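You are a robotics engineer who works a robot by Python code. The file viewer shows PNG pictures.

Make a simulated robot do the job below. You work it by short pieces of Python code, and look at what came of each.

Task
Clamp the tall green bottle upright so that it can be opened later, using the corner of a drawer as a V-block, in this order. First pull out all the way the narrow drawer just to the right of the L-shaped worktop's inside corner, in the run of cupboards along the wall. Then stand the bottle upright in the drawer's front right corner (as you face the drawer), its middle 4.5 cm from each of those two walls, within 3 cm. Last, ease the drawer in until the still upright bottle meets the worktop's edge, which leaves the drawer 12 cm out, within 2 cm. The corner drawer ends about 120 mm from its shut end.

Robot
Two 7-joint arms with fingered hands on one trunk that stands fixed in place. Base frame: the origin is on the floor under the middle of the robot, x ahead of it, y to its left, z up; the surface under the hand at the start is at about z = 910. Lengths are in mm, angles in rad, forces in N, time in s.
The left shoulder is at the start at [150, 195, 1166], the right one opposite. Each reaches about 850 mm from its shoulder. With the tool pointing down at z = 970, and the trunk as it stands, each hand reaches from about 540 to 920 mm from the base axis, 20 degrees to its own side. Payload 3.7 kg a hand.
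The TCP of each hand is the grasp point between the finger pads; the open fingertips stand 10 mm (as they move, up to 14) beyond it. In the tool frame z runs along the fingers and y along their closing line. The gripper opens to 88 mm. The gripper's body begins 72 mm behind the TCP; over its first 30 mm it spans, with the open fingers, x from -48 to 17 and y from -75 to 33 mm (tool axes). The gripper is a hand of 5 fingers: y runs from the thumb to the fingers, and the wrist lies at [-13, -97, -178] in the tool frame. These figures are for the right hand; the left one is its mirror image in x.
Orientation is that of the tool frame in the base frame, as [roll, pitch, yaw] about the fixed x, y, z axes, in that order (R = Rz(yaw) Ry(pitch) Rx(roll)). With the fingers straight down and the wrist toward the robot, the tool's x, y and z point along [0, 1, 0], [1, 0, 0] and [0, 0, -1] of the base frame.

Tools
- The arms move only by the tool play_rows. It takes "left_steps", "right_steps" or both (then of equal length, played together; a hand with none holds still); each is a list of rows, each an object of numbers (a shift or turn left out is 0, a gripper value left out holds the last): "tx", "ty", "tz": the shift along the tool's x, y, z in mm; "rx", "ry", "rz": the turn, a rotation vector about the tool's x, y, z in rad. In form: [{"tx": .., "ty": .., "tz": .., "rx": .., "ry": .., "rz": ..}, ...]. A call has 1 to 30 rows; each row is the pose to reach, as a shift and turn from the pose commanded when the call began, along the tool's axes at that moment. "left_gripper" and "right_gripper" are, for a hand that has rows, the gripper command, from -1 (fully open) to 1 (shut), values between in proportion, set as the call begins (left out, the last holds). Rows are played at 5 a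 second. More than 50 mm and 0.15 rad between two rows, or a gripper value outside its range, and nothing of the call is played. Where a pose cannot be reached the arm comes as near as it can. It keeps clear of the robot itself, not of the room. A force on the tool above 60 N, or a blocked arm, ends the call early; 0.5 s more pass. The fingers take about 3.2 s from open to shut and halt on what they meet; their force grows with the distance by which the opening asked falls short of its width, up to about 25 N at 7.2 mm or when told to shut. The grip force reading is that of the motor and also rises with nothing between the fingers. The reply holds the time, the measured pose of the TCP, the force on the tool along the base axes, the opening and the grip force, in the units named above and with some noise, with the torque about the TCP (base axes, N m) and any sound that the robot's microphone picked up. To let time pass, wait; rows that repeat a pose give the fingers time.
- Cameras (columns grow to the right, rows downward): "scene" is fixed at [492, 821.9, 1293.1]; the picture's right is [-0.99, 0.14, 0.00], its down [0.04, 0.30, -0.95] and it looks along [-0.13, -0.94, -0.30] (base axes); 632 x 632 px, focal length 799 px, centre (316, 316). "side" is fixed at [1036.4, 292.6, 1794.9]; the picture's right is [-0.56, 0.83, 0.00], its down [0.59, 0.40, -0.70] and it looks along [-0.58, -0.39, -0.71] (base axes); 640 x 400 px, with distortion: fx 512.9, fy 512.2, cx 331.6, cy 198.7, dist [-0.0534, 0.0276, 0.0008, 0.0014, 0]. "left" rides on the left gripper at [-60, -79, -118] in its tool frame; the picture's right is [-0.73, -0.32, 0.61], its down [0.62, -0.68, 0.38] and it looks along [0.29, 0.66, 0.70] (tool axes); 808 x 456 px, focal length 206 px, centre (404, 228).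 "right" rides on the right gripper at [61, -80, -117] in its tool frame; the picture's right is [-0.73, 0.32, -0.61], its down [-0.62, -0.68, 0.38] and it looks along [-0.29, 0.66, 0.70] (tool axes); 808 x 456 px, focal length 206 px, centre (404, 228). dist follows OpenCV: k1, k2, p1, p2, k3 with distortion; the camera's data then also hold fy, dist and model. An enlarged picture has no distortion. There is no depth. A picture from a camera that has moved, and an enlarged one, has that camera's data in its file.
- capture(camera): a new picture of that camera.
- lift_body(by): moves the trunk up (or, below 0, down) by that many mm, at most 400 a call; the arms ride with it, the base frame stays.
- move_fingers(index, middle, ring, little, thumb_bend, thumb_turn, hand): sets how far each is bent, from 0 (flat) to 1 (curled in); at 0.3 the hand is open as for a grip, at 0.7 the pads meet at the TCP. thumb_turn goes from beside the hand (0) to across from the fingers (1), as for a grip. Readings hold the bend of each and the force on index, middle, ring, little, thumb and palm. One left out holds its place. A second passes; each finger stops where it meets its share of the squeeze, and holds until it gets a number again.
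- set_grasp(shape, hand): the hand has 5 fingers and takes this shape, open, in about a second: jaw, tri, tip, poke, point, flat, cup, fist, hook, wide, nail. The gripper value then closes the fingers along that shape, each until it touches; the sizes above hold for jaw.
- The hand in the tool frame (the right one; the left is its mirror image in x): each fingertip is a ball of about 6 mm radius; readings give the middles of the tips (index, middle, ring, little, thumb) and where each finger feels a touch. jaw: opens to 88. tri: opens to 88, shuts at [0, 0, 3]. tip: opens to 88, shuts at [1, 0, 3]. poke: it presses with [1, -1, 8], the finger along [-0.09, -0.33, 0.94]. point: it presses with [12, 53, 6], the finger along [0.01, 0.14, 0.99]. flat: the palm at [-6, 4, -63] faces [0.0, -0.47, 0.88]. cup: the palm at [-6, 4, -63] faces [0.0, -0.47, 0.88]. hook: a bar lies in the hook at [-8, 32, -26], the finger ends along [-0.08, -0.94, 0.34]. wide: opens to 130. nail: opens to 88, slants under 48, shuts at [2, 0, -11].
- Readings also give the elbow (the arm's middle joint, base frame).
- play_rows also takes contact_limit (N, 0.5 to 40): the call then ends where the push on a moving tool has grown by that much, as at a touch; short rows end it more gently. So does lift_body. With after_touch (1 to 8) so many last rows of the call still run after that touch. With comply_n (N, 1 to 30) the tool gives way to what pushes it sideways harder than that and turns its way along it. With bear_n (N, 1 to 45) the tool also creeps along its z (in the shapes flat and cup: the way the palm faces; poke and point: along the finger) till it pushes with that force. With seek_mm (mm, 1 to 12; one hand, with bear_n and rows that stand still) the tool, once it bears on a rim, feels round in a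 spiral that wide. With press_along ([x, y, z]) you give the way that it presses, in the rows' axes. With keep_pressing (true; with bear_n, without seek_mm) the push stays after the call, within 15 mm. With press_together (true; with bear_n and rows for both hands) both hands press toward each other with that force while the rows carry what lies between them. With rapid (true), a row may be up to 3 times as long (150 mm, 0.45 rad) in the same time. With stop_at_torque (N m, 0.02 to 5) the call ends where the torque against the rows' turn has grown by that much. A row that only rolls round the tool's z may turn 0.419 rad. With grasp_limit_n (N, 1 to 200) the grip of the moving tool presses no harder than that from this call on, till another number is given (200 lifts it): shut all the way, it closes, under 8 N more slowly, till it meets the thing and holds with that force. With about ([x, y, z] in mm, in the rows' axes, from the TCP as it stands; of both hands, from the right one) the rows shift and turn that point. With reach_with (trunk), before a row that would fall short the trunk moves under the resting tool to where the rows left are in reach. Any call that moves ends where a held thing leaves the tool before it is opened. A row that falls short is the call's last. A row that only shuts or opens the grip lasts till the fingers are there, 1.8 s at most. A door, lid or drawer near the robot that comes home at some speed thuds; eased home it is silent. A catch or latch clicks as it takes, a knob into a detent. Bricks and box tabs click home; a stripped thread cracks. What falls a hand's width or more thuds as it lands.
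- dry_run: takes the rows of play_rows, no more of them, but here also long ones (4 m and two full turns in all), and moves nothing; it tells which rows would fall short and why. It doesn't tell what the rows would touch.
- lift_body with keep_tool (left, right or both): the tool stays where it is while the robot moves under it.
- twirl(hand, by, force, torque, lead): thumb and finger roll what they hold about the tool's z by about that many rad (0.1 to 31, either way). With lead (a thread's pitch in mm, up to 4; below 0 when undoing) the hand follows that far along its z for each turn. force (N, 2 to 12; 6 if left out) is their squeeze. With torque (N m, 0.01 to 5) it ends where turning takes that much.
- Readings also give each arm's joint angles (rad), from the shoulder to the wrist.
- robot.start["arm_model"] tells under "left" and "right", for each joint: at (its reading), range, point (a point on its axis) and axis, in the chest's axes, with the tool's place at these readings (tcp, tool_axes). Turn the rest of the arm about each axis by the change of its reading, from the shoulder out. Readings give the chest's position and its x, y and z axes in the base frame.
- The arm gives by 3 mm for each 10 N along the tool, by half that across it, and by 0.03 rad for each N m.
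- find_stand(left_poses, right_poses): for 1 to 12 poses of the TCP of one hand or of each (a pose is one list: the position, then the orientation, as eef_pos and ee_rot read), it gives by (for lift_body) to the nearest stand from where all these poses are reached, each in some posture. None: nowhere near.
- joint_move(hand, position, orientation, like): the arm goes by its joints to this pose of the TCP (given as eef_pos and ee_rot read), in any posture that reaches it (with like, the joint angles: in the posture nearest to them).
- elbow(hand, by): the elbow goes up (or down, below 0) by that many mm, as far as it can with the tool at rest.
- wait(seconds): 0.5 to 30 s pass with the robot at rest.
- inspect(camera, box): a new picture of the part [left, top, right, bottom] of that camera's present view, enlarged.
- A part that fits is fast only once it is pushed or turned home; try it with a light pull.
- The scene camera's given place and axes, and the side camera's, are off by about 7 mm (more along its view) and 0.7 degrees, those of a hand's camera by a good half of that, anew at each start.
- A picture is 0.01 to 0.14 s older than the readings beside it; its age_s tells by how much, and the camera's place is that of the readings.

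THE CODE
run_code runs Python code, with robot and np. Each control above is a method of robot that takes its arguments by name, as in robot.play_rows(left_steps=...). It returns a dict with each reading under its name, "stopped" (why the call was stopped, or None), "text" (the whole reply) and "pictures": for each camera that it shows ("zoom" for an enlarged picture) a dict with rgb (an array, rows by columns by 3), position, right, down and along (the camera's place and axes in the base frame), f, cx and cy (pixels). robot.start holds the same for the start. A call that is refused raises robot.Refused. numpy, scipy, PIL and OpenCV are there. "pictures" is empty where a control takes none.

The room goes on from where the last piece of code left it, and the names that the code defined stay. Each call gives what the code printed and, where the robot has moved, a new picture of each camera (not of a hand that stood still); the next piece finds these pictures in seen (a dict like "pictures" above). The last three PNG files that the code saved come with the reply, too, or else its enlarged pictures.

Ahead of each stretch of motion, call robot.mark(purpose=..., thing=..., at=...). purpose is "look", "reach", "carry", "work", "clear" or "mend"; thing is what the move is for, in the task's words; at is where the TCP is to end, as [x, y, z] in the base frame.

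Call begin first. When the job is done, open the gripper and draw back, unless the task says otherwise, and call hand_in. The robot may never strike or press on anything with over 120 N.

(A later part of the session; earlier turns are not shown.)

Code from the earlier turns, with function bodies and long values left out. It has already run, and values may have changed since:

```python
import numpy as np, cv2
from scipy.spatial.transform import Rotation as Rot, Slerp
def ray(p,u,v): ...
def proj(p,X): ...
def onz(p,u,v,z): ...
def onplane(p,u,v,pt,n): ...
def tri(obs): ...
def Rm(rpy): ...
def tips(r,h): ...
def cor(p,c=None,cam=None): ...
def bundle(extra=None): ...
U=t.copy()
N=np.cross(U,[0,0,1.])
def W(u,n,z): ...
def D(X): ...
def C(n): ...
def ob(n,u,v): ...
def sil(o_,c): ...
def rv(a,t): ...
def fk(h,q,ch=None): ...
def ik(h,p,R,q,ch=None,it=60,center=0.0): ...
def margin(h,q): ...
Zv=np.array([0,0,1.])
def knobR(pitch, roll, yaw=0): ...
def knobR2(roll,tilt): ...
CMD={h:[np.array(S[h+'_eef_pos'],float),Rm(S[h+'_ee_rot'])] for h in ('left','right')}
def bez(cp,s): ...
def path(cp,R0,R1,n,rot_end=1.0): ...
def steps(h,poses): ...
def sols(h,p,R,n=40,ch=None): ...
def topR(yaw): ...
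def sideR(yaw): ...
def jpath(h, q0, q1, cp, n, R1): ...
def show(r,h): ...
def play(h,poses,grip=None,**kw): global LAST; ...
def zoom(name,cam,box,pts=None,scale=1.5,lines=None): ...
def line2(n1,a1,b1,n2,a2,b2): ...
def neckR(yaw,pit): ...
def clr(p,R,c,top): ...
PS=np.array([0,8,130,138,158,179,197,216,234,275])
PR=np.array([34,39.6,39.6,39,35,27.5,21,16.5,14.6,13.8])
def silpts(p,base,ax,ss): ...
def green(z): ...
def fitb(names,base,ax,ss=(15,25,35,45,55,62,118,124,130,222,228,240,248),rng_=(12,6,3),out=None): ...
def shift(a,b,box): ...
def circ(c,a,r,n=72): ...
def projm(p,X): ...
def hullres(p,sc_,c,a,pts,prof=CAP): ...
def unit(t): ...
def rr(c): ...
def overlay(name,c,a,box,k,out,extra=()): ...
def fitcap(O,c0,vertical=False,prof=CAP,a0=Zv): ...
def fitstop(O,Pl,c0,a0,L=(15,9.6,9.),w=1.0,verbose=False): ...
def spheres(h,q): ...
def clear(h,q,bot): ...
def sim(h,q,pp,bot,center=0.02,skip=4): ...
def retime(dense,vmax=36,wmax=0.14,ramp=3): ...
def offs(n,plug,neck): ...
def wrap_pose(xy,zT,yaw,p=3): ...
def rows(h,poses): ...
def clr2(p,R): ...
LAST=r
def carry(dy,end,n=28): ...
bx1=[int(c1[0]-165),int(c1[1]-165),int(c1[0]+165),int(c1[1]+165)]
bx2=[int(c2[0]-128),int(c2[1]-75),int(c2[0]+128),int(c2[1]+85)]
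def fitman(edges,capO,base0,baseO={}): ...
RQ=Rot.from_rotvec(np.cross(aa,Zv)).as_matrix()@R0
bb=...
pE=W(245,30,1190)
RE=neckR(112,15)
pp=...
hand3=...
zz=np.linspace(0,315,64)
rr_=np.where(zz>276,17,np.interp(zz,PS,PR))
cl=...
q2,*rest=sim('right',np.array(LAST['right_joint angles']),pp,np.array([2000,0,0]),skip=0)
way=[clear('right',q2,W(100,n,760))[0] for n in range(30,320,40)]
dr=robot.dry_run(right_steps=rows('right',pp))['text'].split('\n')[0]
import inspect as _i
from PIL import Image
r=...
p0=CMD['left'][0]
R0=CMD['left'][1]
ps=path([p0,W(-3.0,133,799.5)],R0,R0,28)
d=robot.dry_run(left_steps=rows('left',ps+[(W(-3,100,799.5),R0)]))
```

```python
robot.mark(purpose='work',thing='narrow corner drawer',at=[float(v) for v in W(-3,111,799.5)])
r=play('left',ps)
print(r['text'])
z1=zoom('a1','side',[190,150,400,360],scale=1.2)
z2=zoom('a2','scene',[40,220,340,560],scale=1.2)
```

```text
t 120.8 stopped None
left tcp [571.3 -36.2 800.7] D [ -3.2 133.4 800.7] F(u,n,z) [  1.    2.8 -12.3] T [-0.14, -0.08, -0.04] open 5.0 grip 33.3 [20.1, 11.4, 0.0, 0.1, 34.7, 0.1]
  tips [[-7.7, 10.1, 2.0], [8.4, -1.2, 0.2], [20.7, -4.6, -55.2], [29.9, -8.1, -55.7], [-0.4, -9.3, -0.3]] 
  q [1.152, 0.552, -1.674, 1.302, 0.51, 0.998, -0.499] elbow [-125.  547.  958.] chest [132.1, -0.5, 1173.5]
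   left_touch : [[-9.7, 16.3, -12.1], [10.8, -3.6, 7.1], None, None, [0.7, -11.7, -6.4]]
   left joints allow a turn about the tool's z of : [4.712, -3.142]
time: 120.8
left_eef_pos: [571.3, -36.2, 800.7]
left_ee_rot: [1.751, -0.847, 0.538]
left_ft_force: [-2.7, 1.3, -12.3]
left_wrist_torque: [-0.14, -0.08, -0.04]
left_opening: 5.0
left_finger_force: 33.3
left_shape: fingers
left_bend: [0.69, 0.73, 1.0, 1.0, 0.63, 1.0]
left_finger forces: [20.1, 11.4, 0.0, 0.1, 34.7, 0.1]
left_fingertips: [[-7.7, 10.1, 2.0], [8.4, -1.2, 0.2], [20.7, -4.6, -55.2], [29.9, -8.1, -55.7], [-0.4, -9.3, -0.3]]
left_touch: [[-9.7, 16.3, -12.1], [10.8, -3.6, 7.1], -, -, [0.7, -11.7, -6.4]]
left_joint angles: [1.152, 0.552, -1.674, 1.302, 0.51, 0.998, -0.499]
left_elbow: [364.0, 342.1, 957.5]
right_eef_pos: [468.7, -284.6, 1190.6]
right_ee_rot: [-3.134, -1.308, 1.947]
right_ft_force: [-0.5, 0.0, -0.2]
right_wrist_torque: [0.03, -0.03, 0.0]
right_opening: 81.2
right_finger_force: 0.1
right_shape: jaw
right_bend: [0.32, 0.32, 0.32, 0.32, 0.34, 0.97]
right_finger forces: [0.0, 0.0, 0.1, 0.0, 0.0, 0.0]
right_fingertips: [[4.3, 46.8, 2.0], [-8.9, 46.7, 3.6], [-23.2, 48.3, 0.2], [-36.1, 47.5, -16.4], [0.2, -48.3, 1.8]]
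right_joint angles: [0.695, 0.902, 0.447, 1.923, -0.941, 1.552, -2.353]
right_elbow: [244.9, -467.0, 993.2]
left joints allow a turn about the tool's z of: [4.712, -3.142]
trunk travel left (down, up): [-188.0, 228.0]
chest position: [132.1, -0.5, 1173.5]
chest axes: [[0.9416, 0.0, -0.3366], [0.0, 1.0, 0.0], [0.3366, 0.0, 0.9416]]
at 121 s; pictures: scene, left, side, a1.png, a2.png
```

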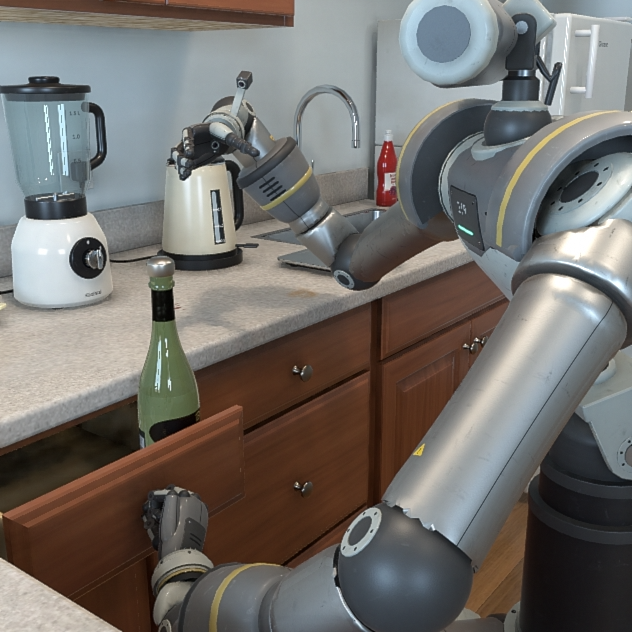

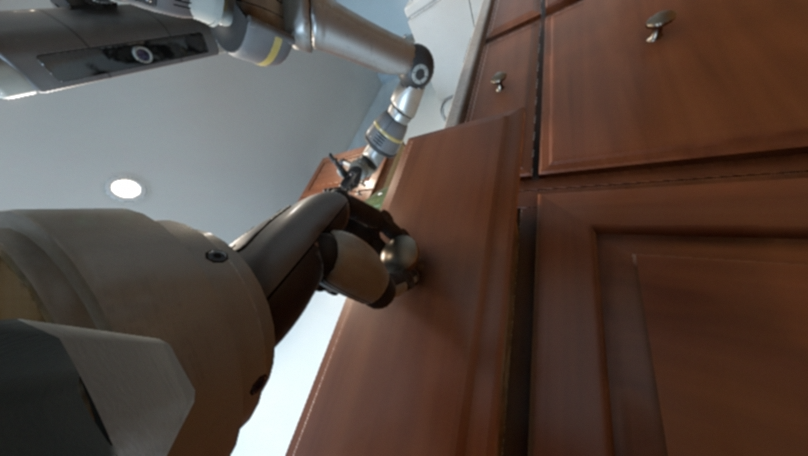

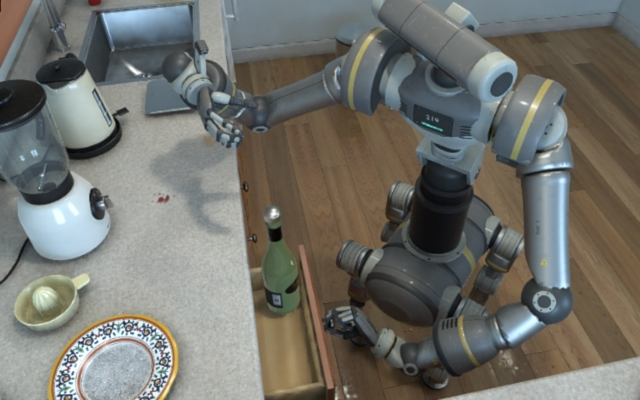

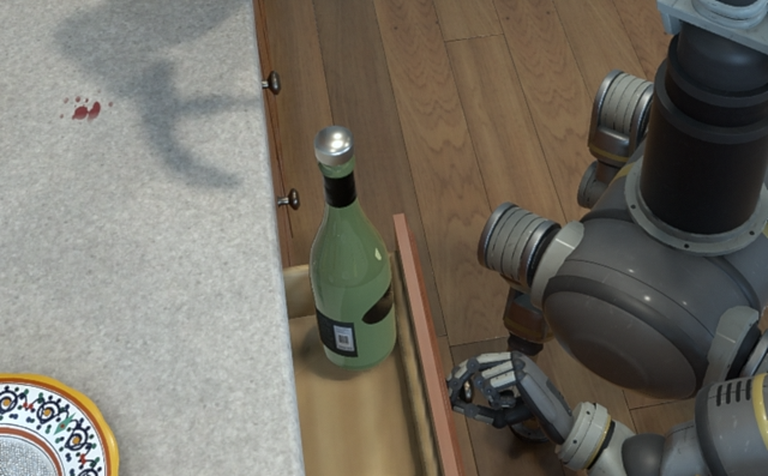

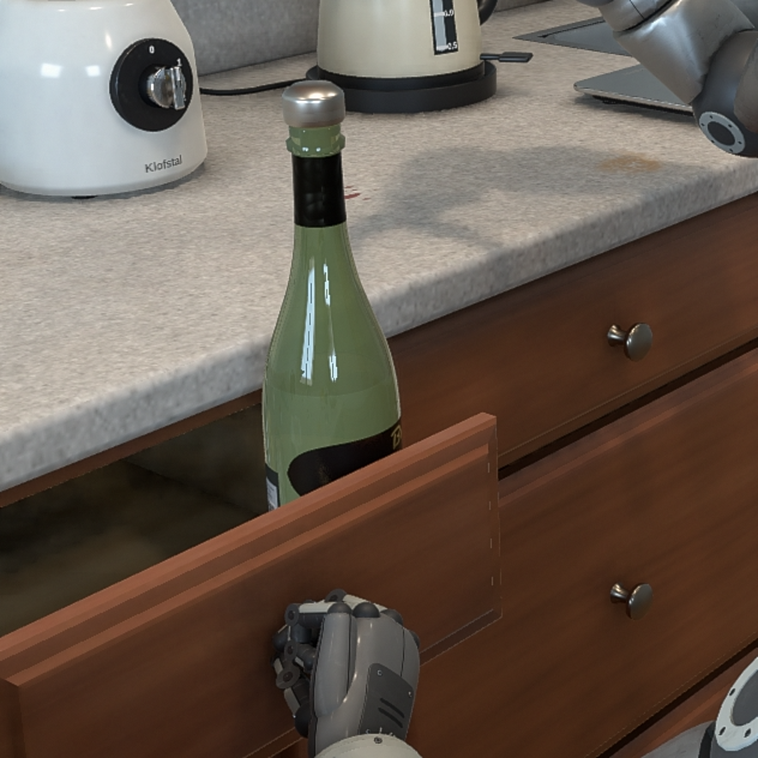

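```python
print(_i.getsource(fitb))
res=fitb([z1,z2],W(100.6,52,759),np.array([0,0,1.]))
print(res)
```

```text
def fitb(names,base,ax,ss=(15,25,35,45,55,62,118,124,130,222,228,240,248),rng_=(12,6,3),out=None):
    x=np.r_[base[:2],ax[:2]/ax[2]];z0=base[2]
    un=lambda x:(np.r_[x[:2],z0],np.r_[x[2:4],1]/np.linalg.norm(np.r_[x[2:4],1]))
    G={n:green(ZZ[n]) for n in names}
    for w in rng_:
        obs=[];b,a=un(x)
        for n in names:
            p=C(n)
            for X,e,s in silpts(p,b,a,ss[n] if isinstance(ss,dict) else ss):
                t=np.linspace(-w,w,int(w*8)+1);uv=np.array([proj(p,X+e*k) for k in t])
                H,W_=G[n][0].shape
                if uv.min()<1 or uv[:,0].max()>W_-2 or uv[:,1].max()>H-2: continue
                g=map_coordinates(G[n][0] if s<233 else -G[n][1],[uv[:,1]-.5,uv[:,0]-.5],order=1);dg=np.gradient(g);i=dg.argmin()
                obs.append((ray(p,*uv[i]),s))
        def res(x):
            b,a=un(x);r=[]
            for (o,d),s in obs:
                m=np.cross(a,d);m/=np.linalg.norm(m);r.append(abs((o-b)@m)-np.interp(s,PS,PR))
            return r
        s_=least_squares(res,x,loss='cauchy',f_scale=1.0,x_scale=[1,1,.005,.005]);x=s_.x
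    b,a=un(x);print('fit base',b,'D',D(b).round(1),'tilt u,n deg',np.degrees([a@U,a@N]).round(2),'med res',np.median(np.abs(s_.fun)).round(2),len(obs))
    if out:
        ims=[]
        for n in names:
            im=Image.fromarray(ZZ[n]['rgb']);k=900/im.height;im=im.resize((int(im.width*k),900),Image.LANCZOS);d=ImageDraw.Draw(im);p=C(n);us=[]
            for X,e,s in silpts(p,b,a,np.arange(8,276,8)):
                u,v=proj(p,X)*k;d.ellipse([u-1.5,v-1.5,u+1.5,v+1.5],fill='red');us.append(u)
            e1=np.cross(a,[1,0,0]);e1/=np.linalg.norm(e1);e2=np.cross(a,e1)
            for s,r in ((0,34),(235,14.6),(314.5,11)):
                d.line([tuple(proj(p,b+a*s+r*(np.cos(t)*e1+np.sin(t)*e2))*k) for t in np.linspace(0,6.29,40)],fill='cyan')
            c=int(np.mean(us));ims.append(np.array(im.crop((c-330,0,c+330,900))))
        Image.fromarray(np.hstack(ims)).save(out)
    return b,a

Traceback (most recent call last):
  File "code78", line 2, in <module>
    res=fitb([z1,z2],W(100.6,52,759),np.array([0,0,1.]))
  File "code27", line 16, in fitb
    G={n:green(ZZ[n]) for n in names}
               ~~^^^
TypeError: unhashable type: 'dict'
at 121 s; pictures: none, as the robot has not moved
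```

```python
SS={'a1':(15,25,110,118,124,130,140,150,165,180,200,222,228,240,248),'a2':(124,130,140,150,165,180,200,222,228,240,248)}
res=fitb(['a1','a2'],W(100.6,52,759),np.array([0,0,1.]),ss=SS,out='fit.png')
print(list(zip(PS,PR)))
```

```text
fit base [ 553.334 -167.091  759.   ] D [102.3  53.9 759. ] tilt u,n deg [-0.1  -0.02] med res 0.78 52
[(np.int64(0), np.float64(34.0)), (np.int64(8), np.float64(39.6)), (np.int64(130), np.float64(39.6)), (np.int64(138), np.float64(39.0)), (np.int64(158), np.float64(35.0)), (np.int64(179), np.float64(27.5)), (np.int64(197), np.float64(21.0)), (np.int64(216), np.float64(16.5)), (np.int64(234), np.float64(14.6)), (np.int64(275), np.float64(13.8))]
at 121 s; pictures: fit.png
```

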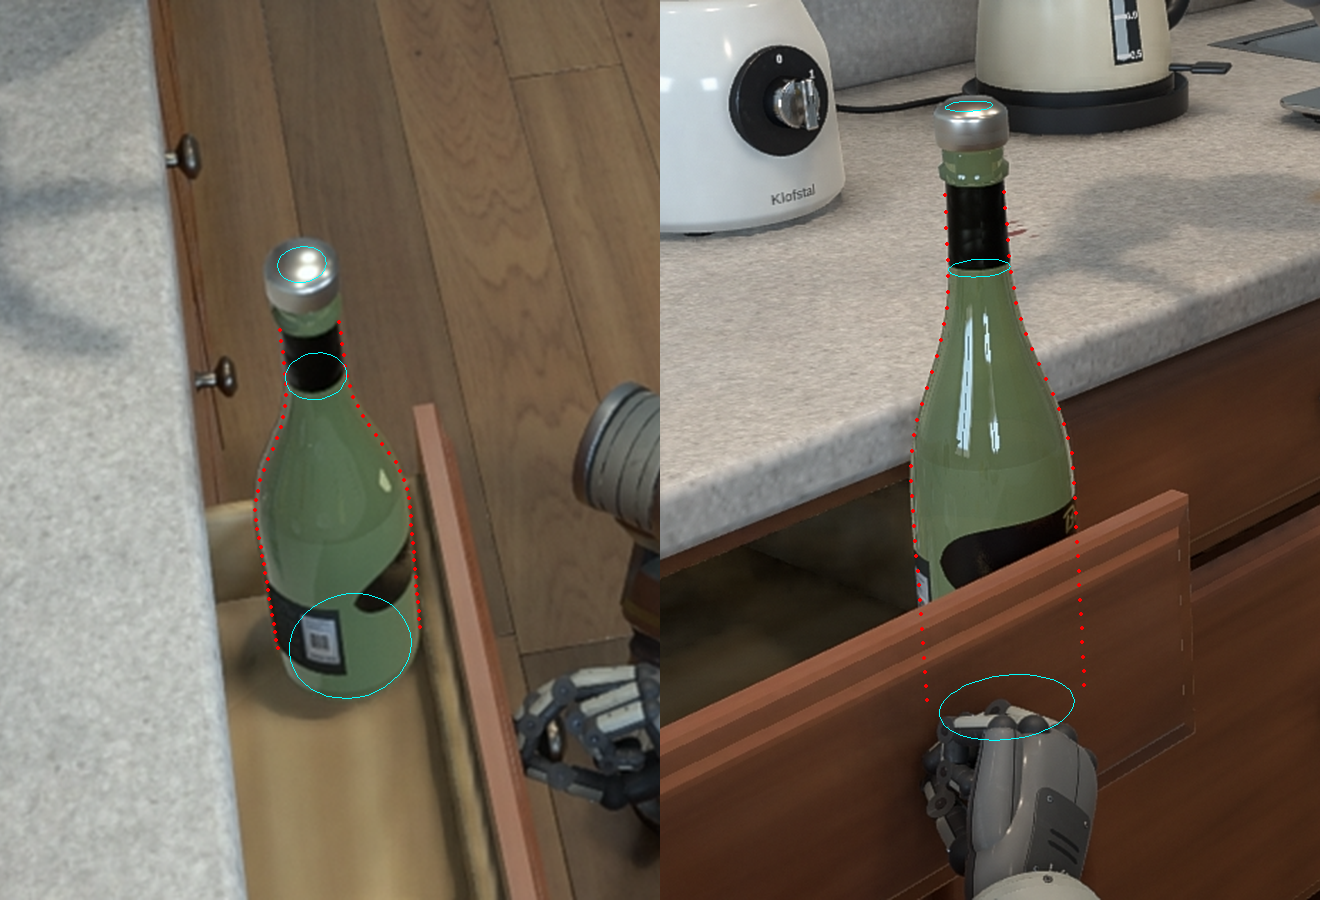

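```python
ds=np.cumsum([2,3.5,3.5,3,2.5,2,1.5,1.2]+[0.8]*22)
ps=[(W(-3.0,133-d,799.5-min(1.0,d/15)),R0) for d in ds]
r=play('left',ps,contact_limit=4)
print(r['text'][:400])
z1=zoom('b1','side',[190,150,400,360],scale=1.2)
z2=zoom('b2','scene',[20,220,320,560],scale=1.2)
n_=D(np.array(r['left_eef_pos']))[1]
res=fitb(['b1','b2'],W(102,53.9-(133.4-n_),759),np.array([0,0,1.]),ss=SS,out='fit.png')
```

```text
t 124.8 stopped stopped in row 18 (left hand): the force on the tool changed by as much as was asked; the commanded pose now lies on the row's line, as far along as the tool got
left tcp [589.2 -54.9 800.4] D [ -2.6 107.5 800.4] F(u,n,z) [ 1.8  0.1 -1.9] T [-0.11, -0.05, 0.04] open 5.0 grip 32.1 [21.0, 12.1, 0.1, 0.1, 30.7, 0.0]
  tips [[-7.7, 10.1, 2.0], [8.4, -1.2, 0.2], [20.7, -4.6, -55.2], [29.9, -8.1, -55.7], [-0.4, -9.3, -0.3]] 
  q [1.164, 0.476, -1.662, 1.21, 0.504, 1.007, -0.466] elbow [-118.  525.  953.] chest [131.9, -0.7, 1173.6]
   left_touch : [[-8.8, 16.1, -12.1], [10.9, -3.9, 5.6], None, None, [-0.1, -11.0, -8.8]]
   left joints allow a turn about the tool's z of : [4.712, -3.142]
   stopped in row 18 (left hand) : the force on the tool changed by as much as was asked; the commanded pose now lies on the row's line, as far along as the tool got
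time: 124.8
left_eef_pos: [589.2, -54.9, 800.4]
left_ee_rot: [1.74, -0.846, 0.551]
left_ft_force: [-1.4, -1.2, -1.9]
left_wrist_torque: [-0.11, -0.05, 0.04]
left_opening: 5.0
left_finger_force: 32.1
left_shape: fingers
left_bend: [0.69, 0.73, 1.0, 1.0, 0.63, 1.0]
left_finger forces: [21.0, 12.1, 0.1, 0.1, 30.7, 0.0]
left_fingertips: [[-7.7, 10.1, 2.0], [8.4, -1.2, 0.2], [20.7, -4.6, -55.2], [29.9,
Traceback (most recent call last):
  File "code80", line 8, in <module>
    res=fitb(['b1','b2'],W(102,53.9-(133.4-n_),759),np.array([0,0,1.]),ss=SS,out='fit.png')
  File "code27", line 21, in fitb
    for X,e,s in silpts(p,b,a,ss[n] if isinstance(ss,dict) else ss):
                              ~~^^^
KeyError: 'b1'
at 125 s; pictures: scene, left, side, b1.png, b2.png
```

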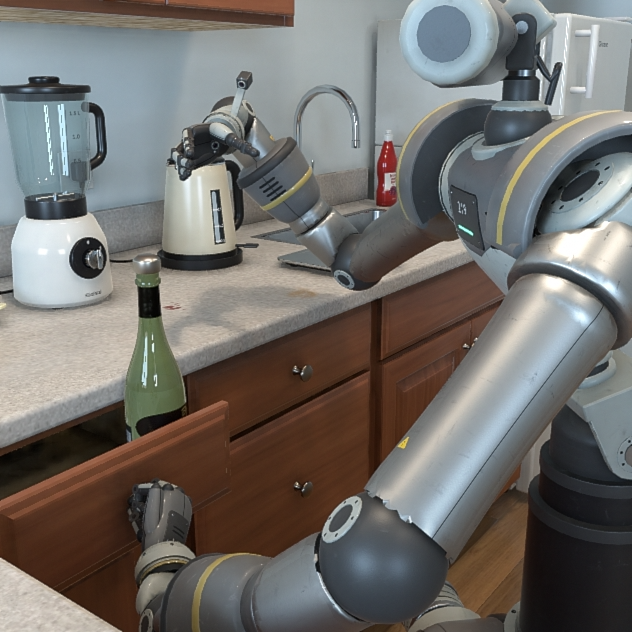

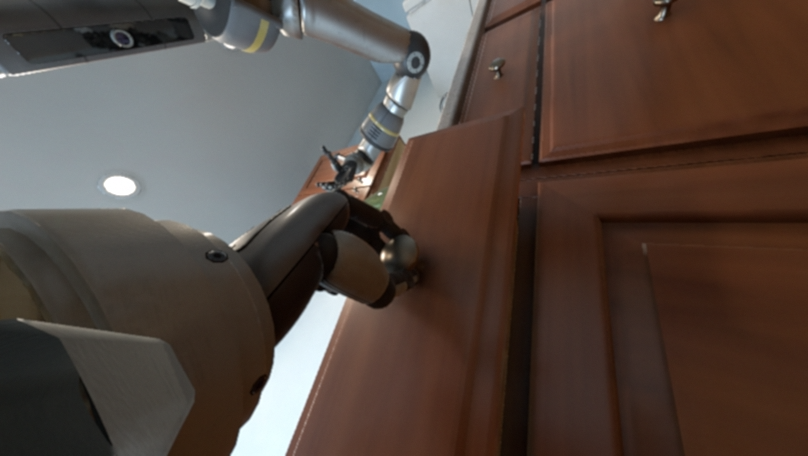

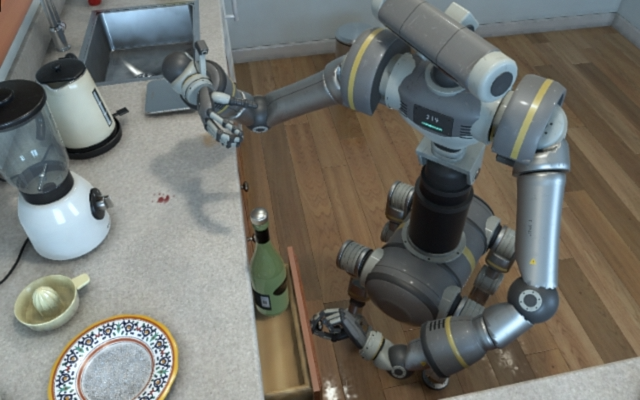

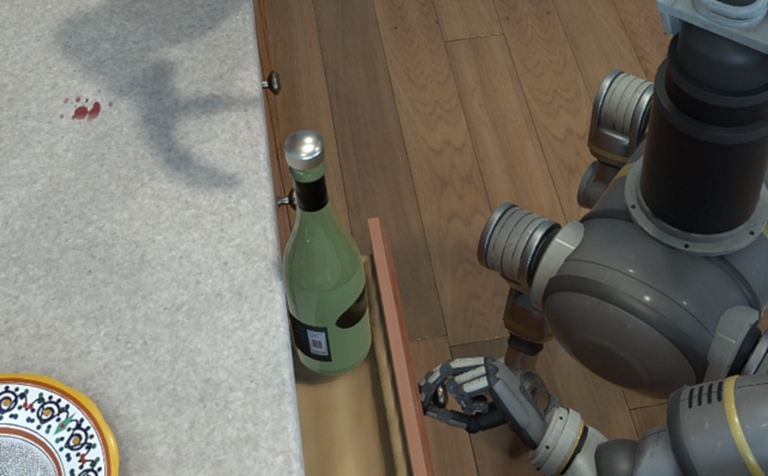

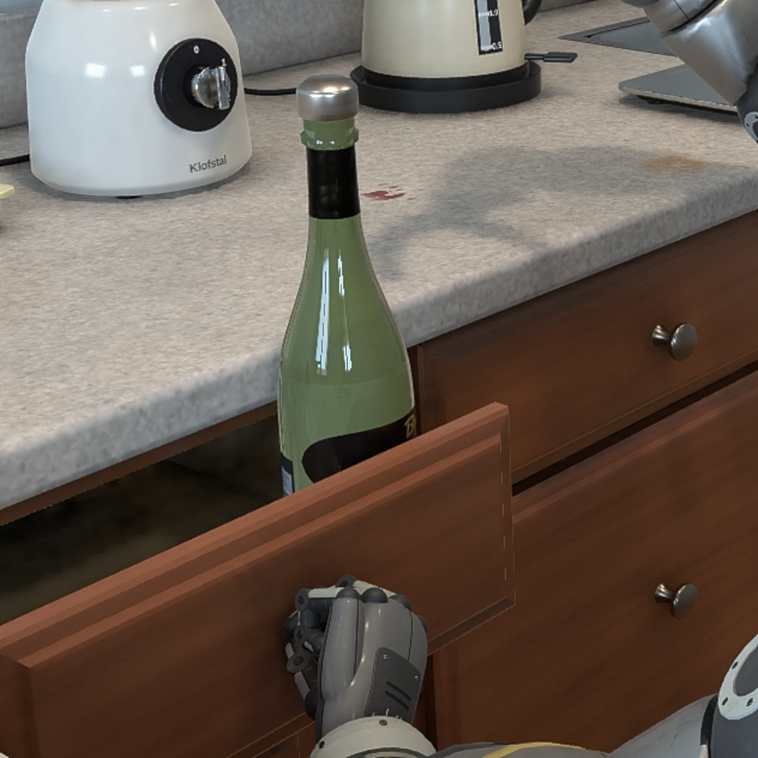

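```python
SS={'b1':(110,118,124,130,140,150,165,180,200,222,228,240,248),'b2':(124,130,140,150,165,180,200,222,228,240,248)}
res=fitb(['b1','b2'],W(102,29,759),np.array([0,0,1.]),ss=SS,out='fit.png')
z3=zoom('b3','side',[225,240,315,330],scale=1.6)
z4=zoom('b4','scene',[180,370,260,450],scale=1.4,pts=[W(172.5,-43.5+t,867.6) for t in (100,110,120,130,140)])
```

```text
fit base [ 570.535 -184.205  759.   ] D [102.3  29.6 759. ] tilt u,n deg [-0.04 -0.5 ] med res 0.78 48
at 125 s; pictures: fit.png, b3.png, b4.png
```

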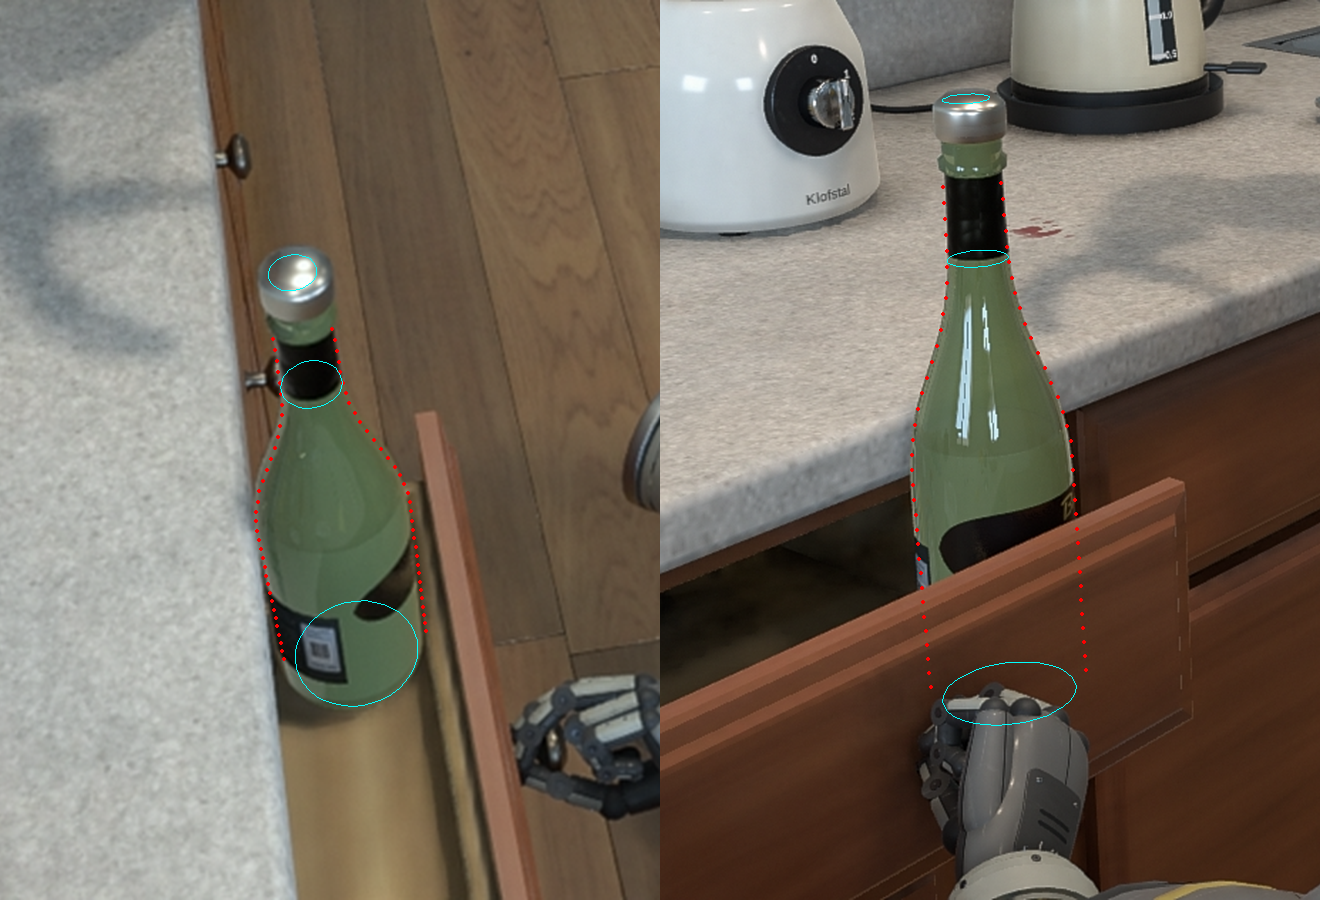

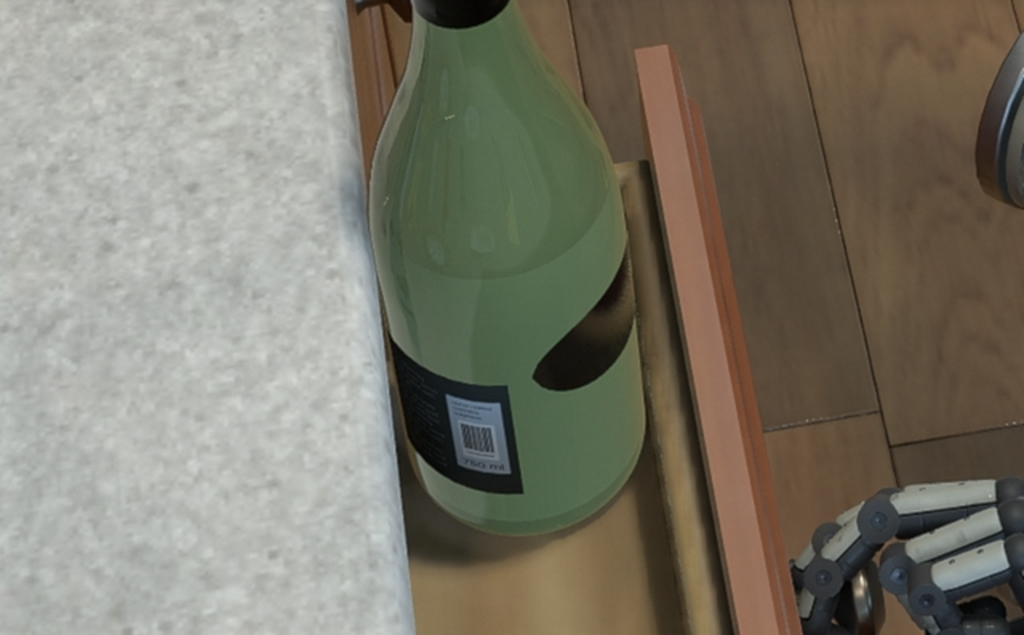

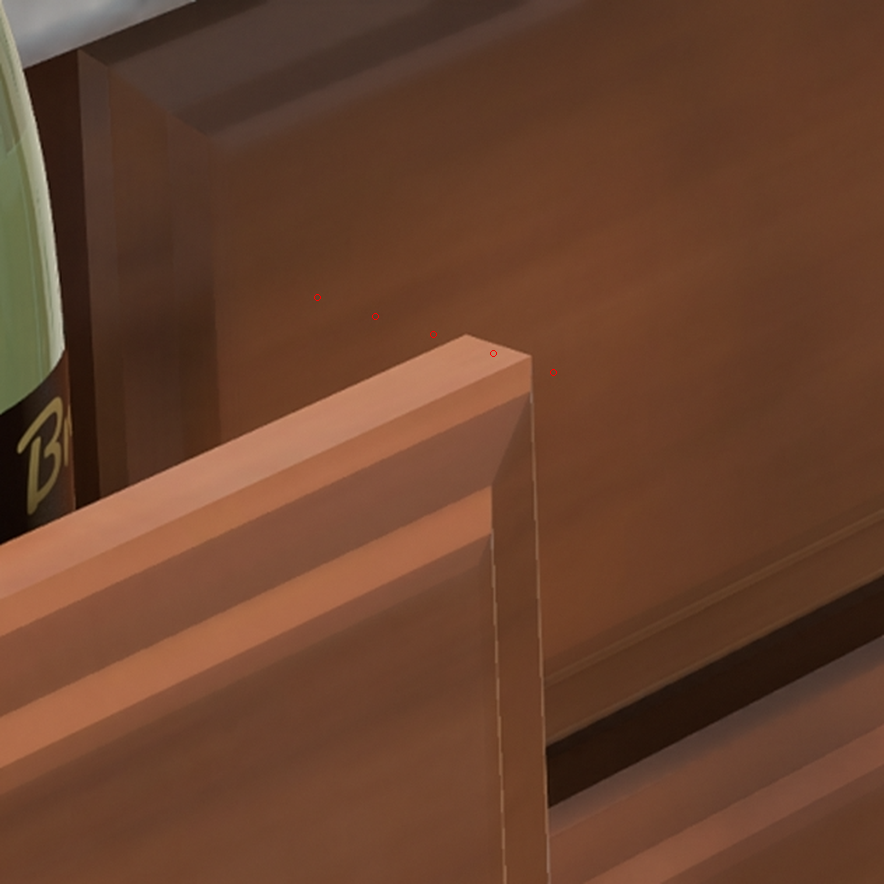

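```python
z5=zoom('b5','side',[238,245,278,285],scale=2)
im=Image.fromarray(z3['rgb']).crop((200,100,290,260)).resize((540,960),Image.BICUBIC);im.save('b6.png')
print(D(np.array(C('side0')['position'])))
```

```text
[-576.295   34.812 1801.306]
at 125 s; pictures: b5.png, b6.png
```

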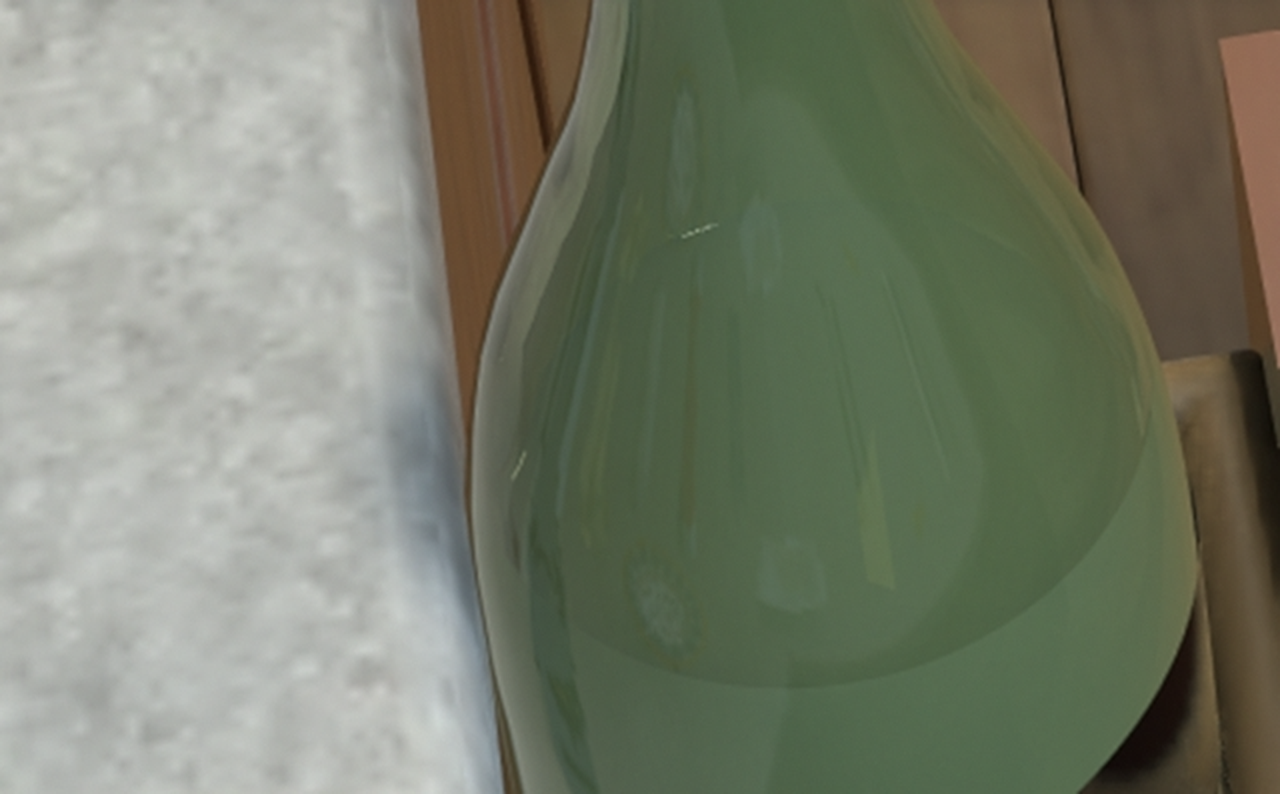

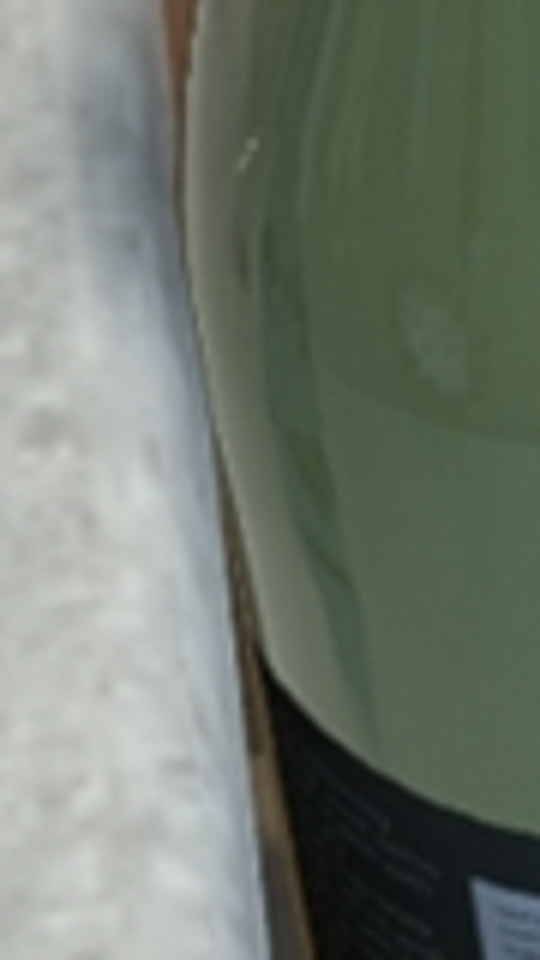

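```python
p,R=CMD['left']
M=np.array([U,N,Zv]) if len(U)==3 else None
print('tool axes in (u,n,z):\n',(M@R).round(3))
for t in LAST['left_fingertips']: print(D(p+R@np.array(t)).round(1))
for t in LAST['left_touch']:
    if t is not None: print('touch',D(p+R@np.array(t)).round(1))
# panel points
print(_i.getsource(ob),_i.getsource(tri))
z6=zoom('b7','side',[290,285,370,365],scale=2)
z7=zoom('b8','scene',[110,465,210,565],scale=1.4)
A=tri([ob('b3',636,48),ob('b4',465,335)]);B=tri([ob('b3',668,44),ob('b4',531,355)]);Cc=tri([ob('b3',697,100),ob('b4',491,533)])
print(A,B,Cc)
for X in (A,B,Cc):
    X=X[0] if isinstance(X,tuple) else X
    print(D(X).round(1))
```

```text
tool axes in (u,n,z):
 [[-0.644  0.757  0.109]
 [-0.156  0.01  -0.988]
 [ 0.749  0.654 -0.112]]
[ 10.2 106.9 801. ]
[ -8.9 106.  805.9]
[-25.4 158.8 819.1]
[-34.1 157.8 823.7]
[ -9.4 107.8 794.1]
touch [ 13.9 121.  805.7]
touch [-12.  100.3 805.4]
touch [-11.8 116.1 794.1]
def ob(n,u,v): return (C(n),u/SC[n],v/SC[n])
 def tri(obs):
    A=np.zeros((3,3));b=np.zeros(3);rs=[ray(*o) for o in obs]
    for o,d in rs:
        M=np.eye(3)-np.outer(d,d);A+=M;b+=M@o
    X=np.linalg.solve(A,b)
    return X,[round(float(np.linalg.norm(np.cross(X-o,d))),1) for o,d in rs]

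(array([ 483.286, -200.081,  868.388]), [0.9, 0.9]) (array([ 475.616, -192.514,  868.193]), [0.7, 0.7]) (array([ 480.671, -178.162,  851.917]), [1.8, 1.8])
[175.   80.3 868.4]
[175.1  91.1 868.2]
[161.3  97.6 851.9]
at 125 s; pictures: b7.png, b8.png
```

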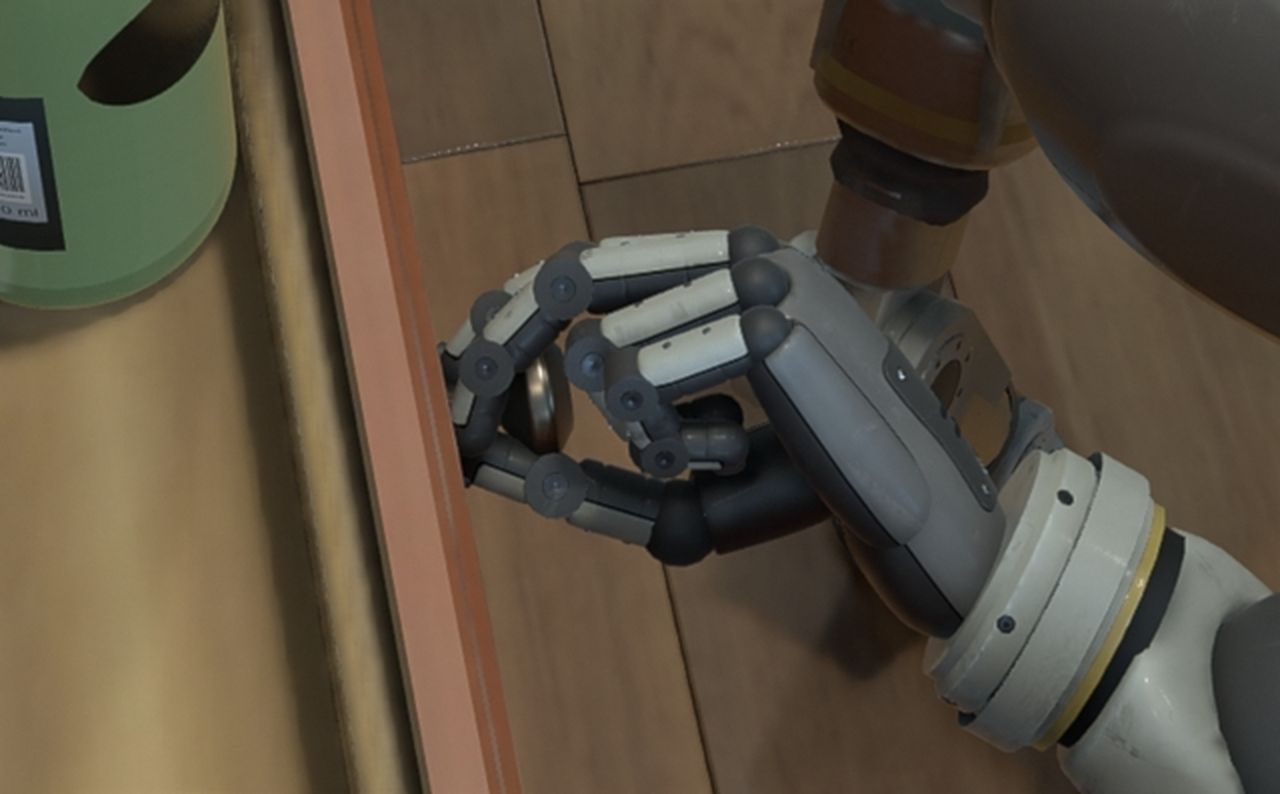

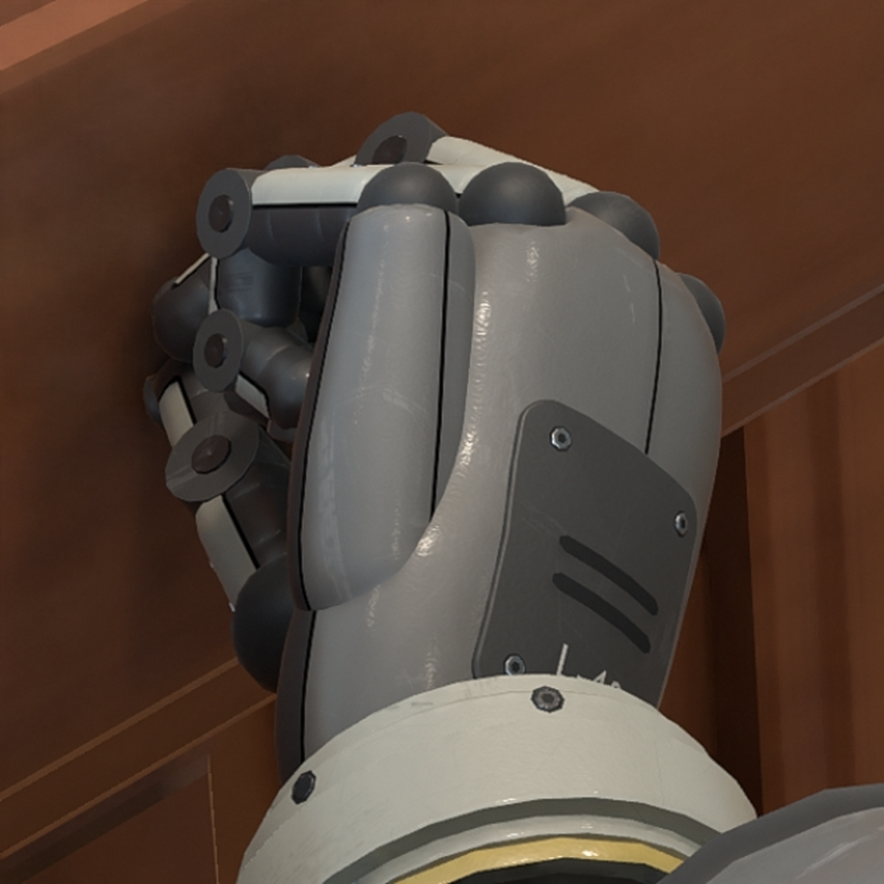

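```python
p,R=CMD['left'];p=p.copy()
pend=p+N*140
robot.mark(purpose='clear',thing='narrow corner drawer',at=[float(v) for v in pend])
r=play('left',[(p+N*d,R) for d in (0,0.2,0.6,1.1,1.7,2.3,2.9,3.4,3.8)],grip=-0.15)
print(r['left_shape'],r['left_bend'])
pp=np.array(r['left_eef_pos']);RR=Rm(r['left_ee_rot'])
for t in r['left_fingertips']: print(D(pp+RR@np.array(t)).round(1))
z5=zoom('c5','side',[238,245,278,285],scale=2)
z6=zoom('c7','side',[290,285,370,365],scale=2)
```

```text
t 128.8 stopped None
left tcp [588.  -49.4 803.3] D [ -5.6 112.3 803.3] F(u,n,z) [-0.6 -0.6 -0.5] T [0.03, 0.01, -0.04] open 51.0 grip 0.1 [0.1, 0.0, 0.0, 0.0, 0.0, 0.1]
  tips [[-7.6, 30.7, 3.8], [6.7, 31.6, 3.3], [21.8, -5.7, -45.6], [31.0, -6.3, -52.1], [0.2, -32.2, 1.9]] 
  q [1.166, 0.499, -1.66, 1.241, 0.503, 0.995, -0.468] elbow [-126.  530.  955.] chest [131.3, -0.5, 1173.7]
   left joints allow a turn about the tool's z of : [4.712, -3.142]
tri [0.47, 0.46, 0.95, 0.96, 0.47, 1.0]
[ 22.9 110.  817.2]
[ 14.4 108.2 828.6]
[-29.  153.7 821.2]
[-36.1 158.6 828.5]
[-30.  110.1 782.2]
at 129 s; pictures: scene, left, side, c5.png, c7.png
```

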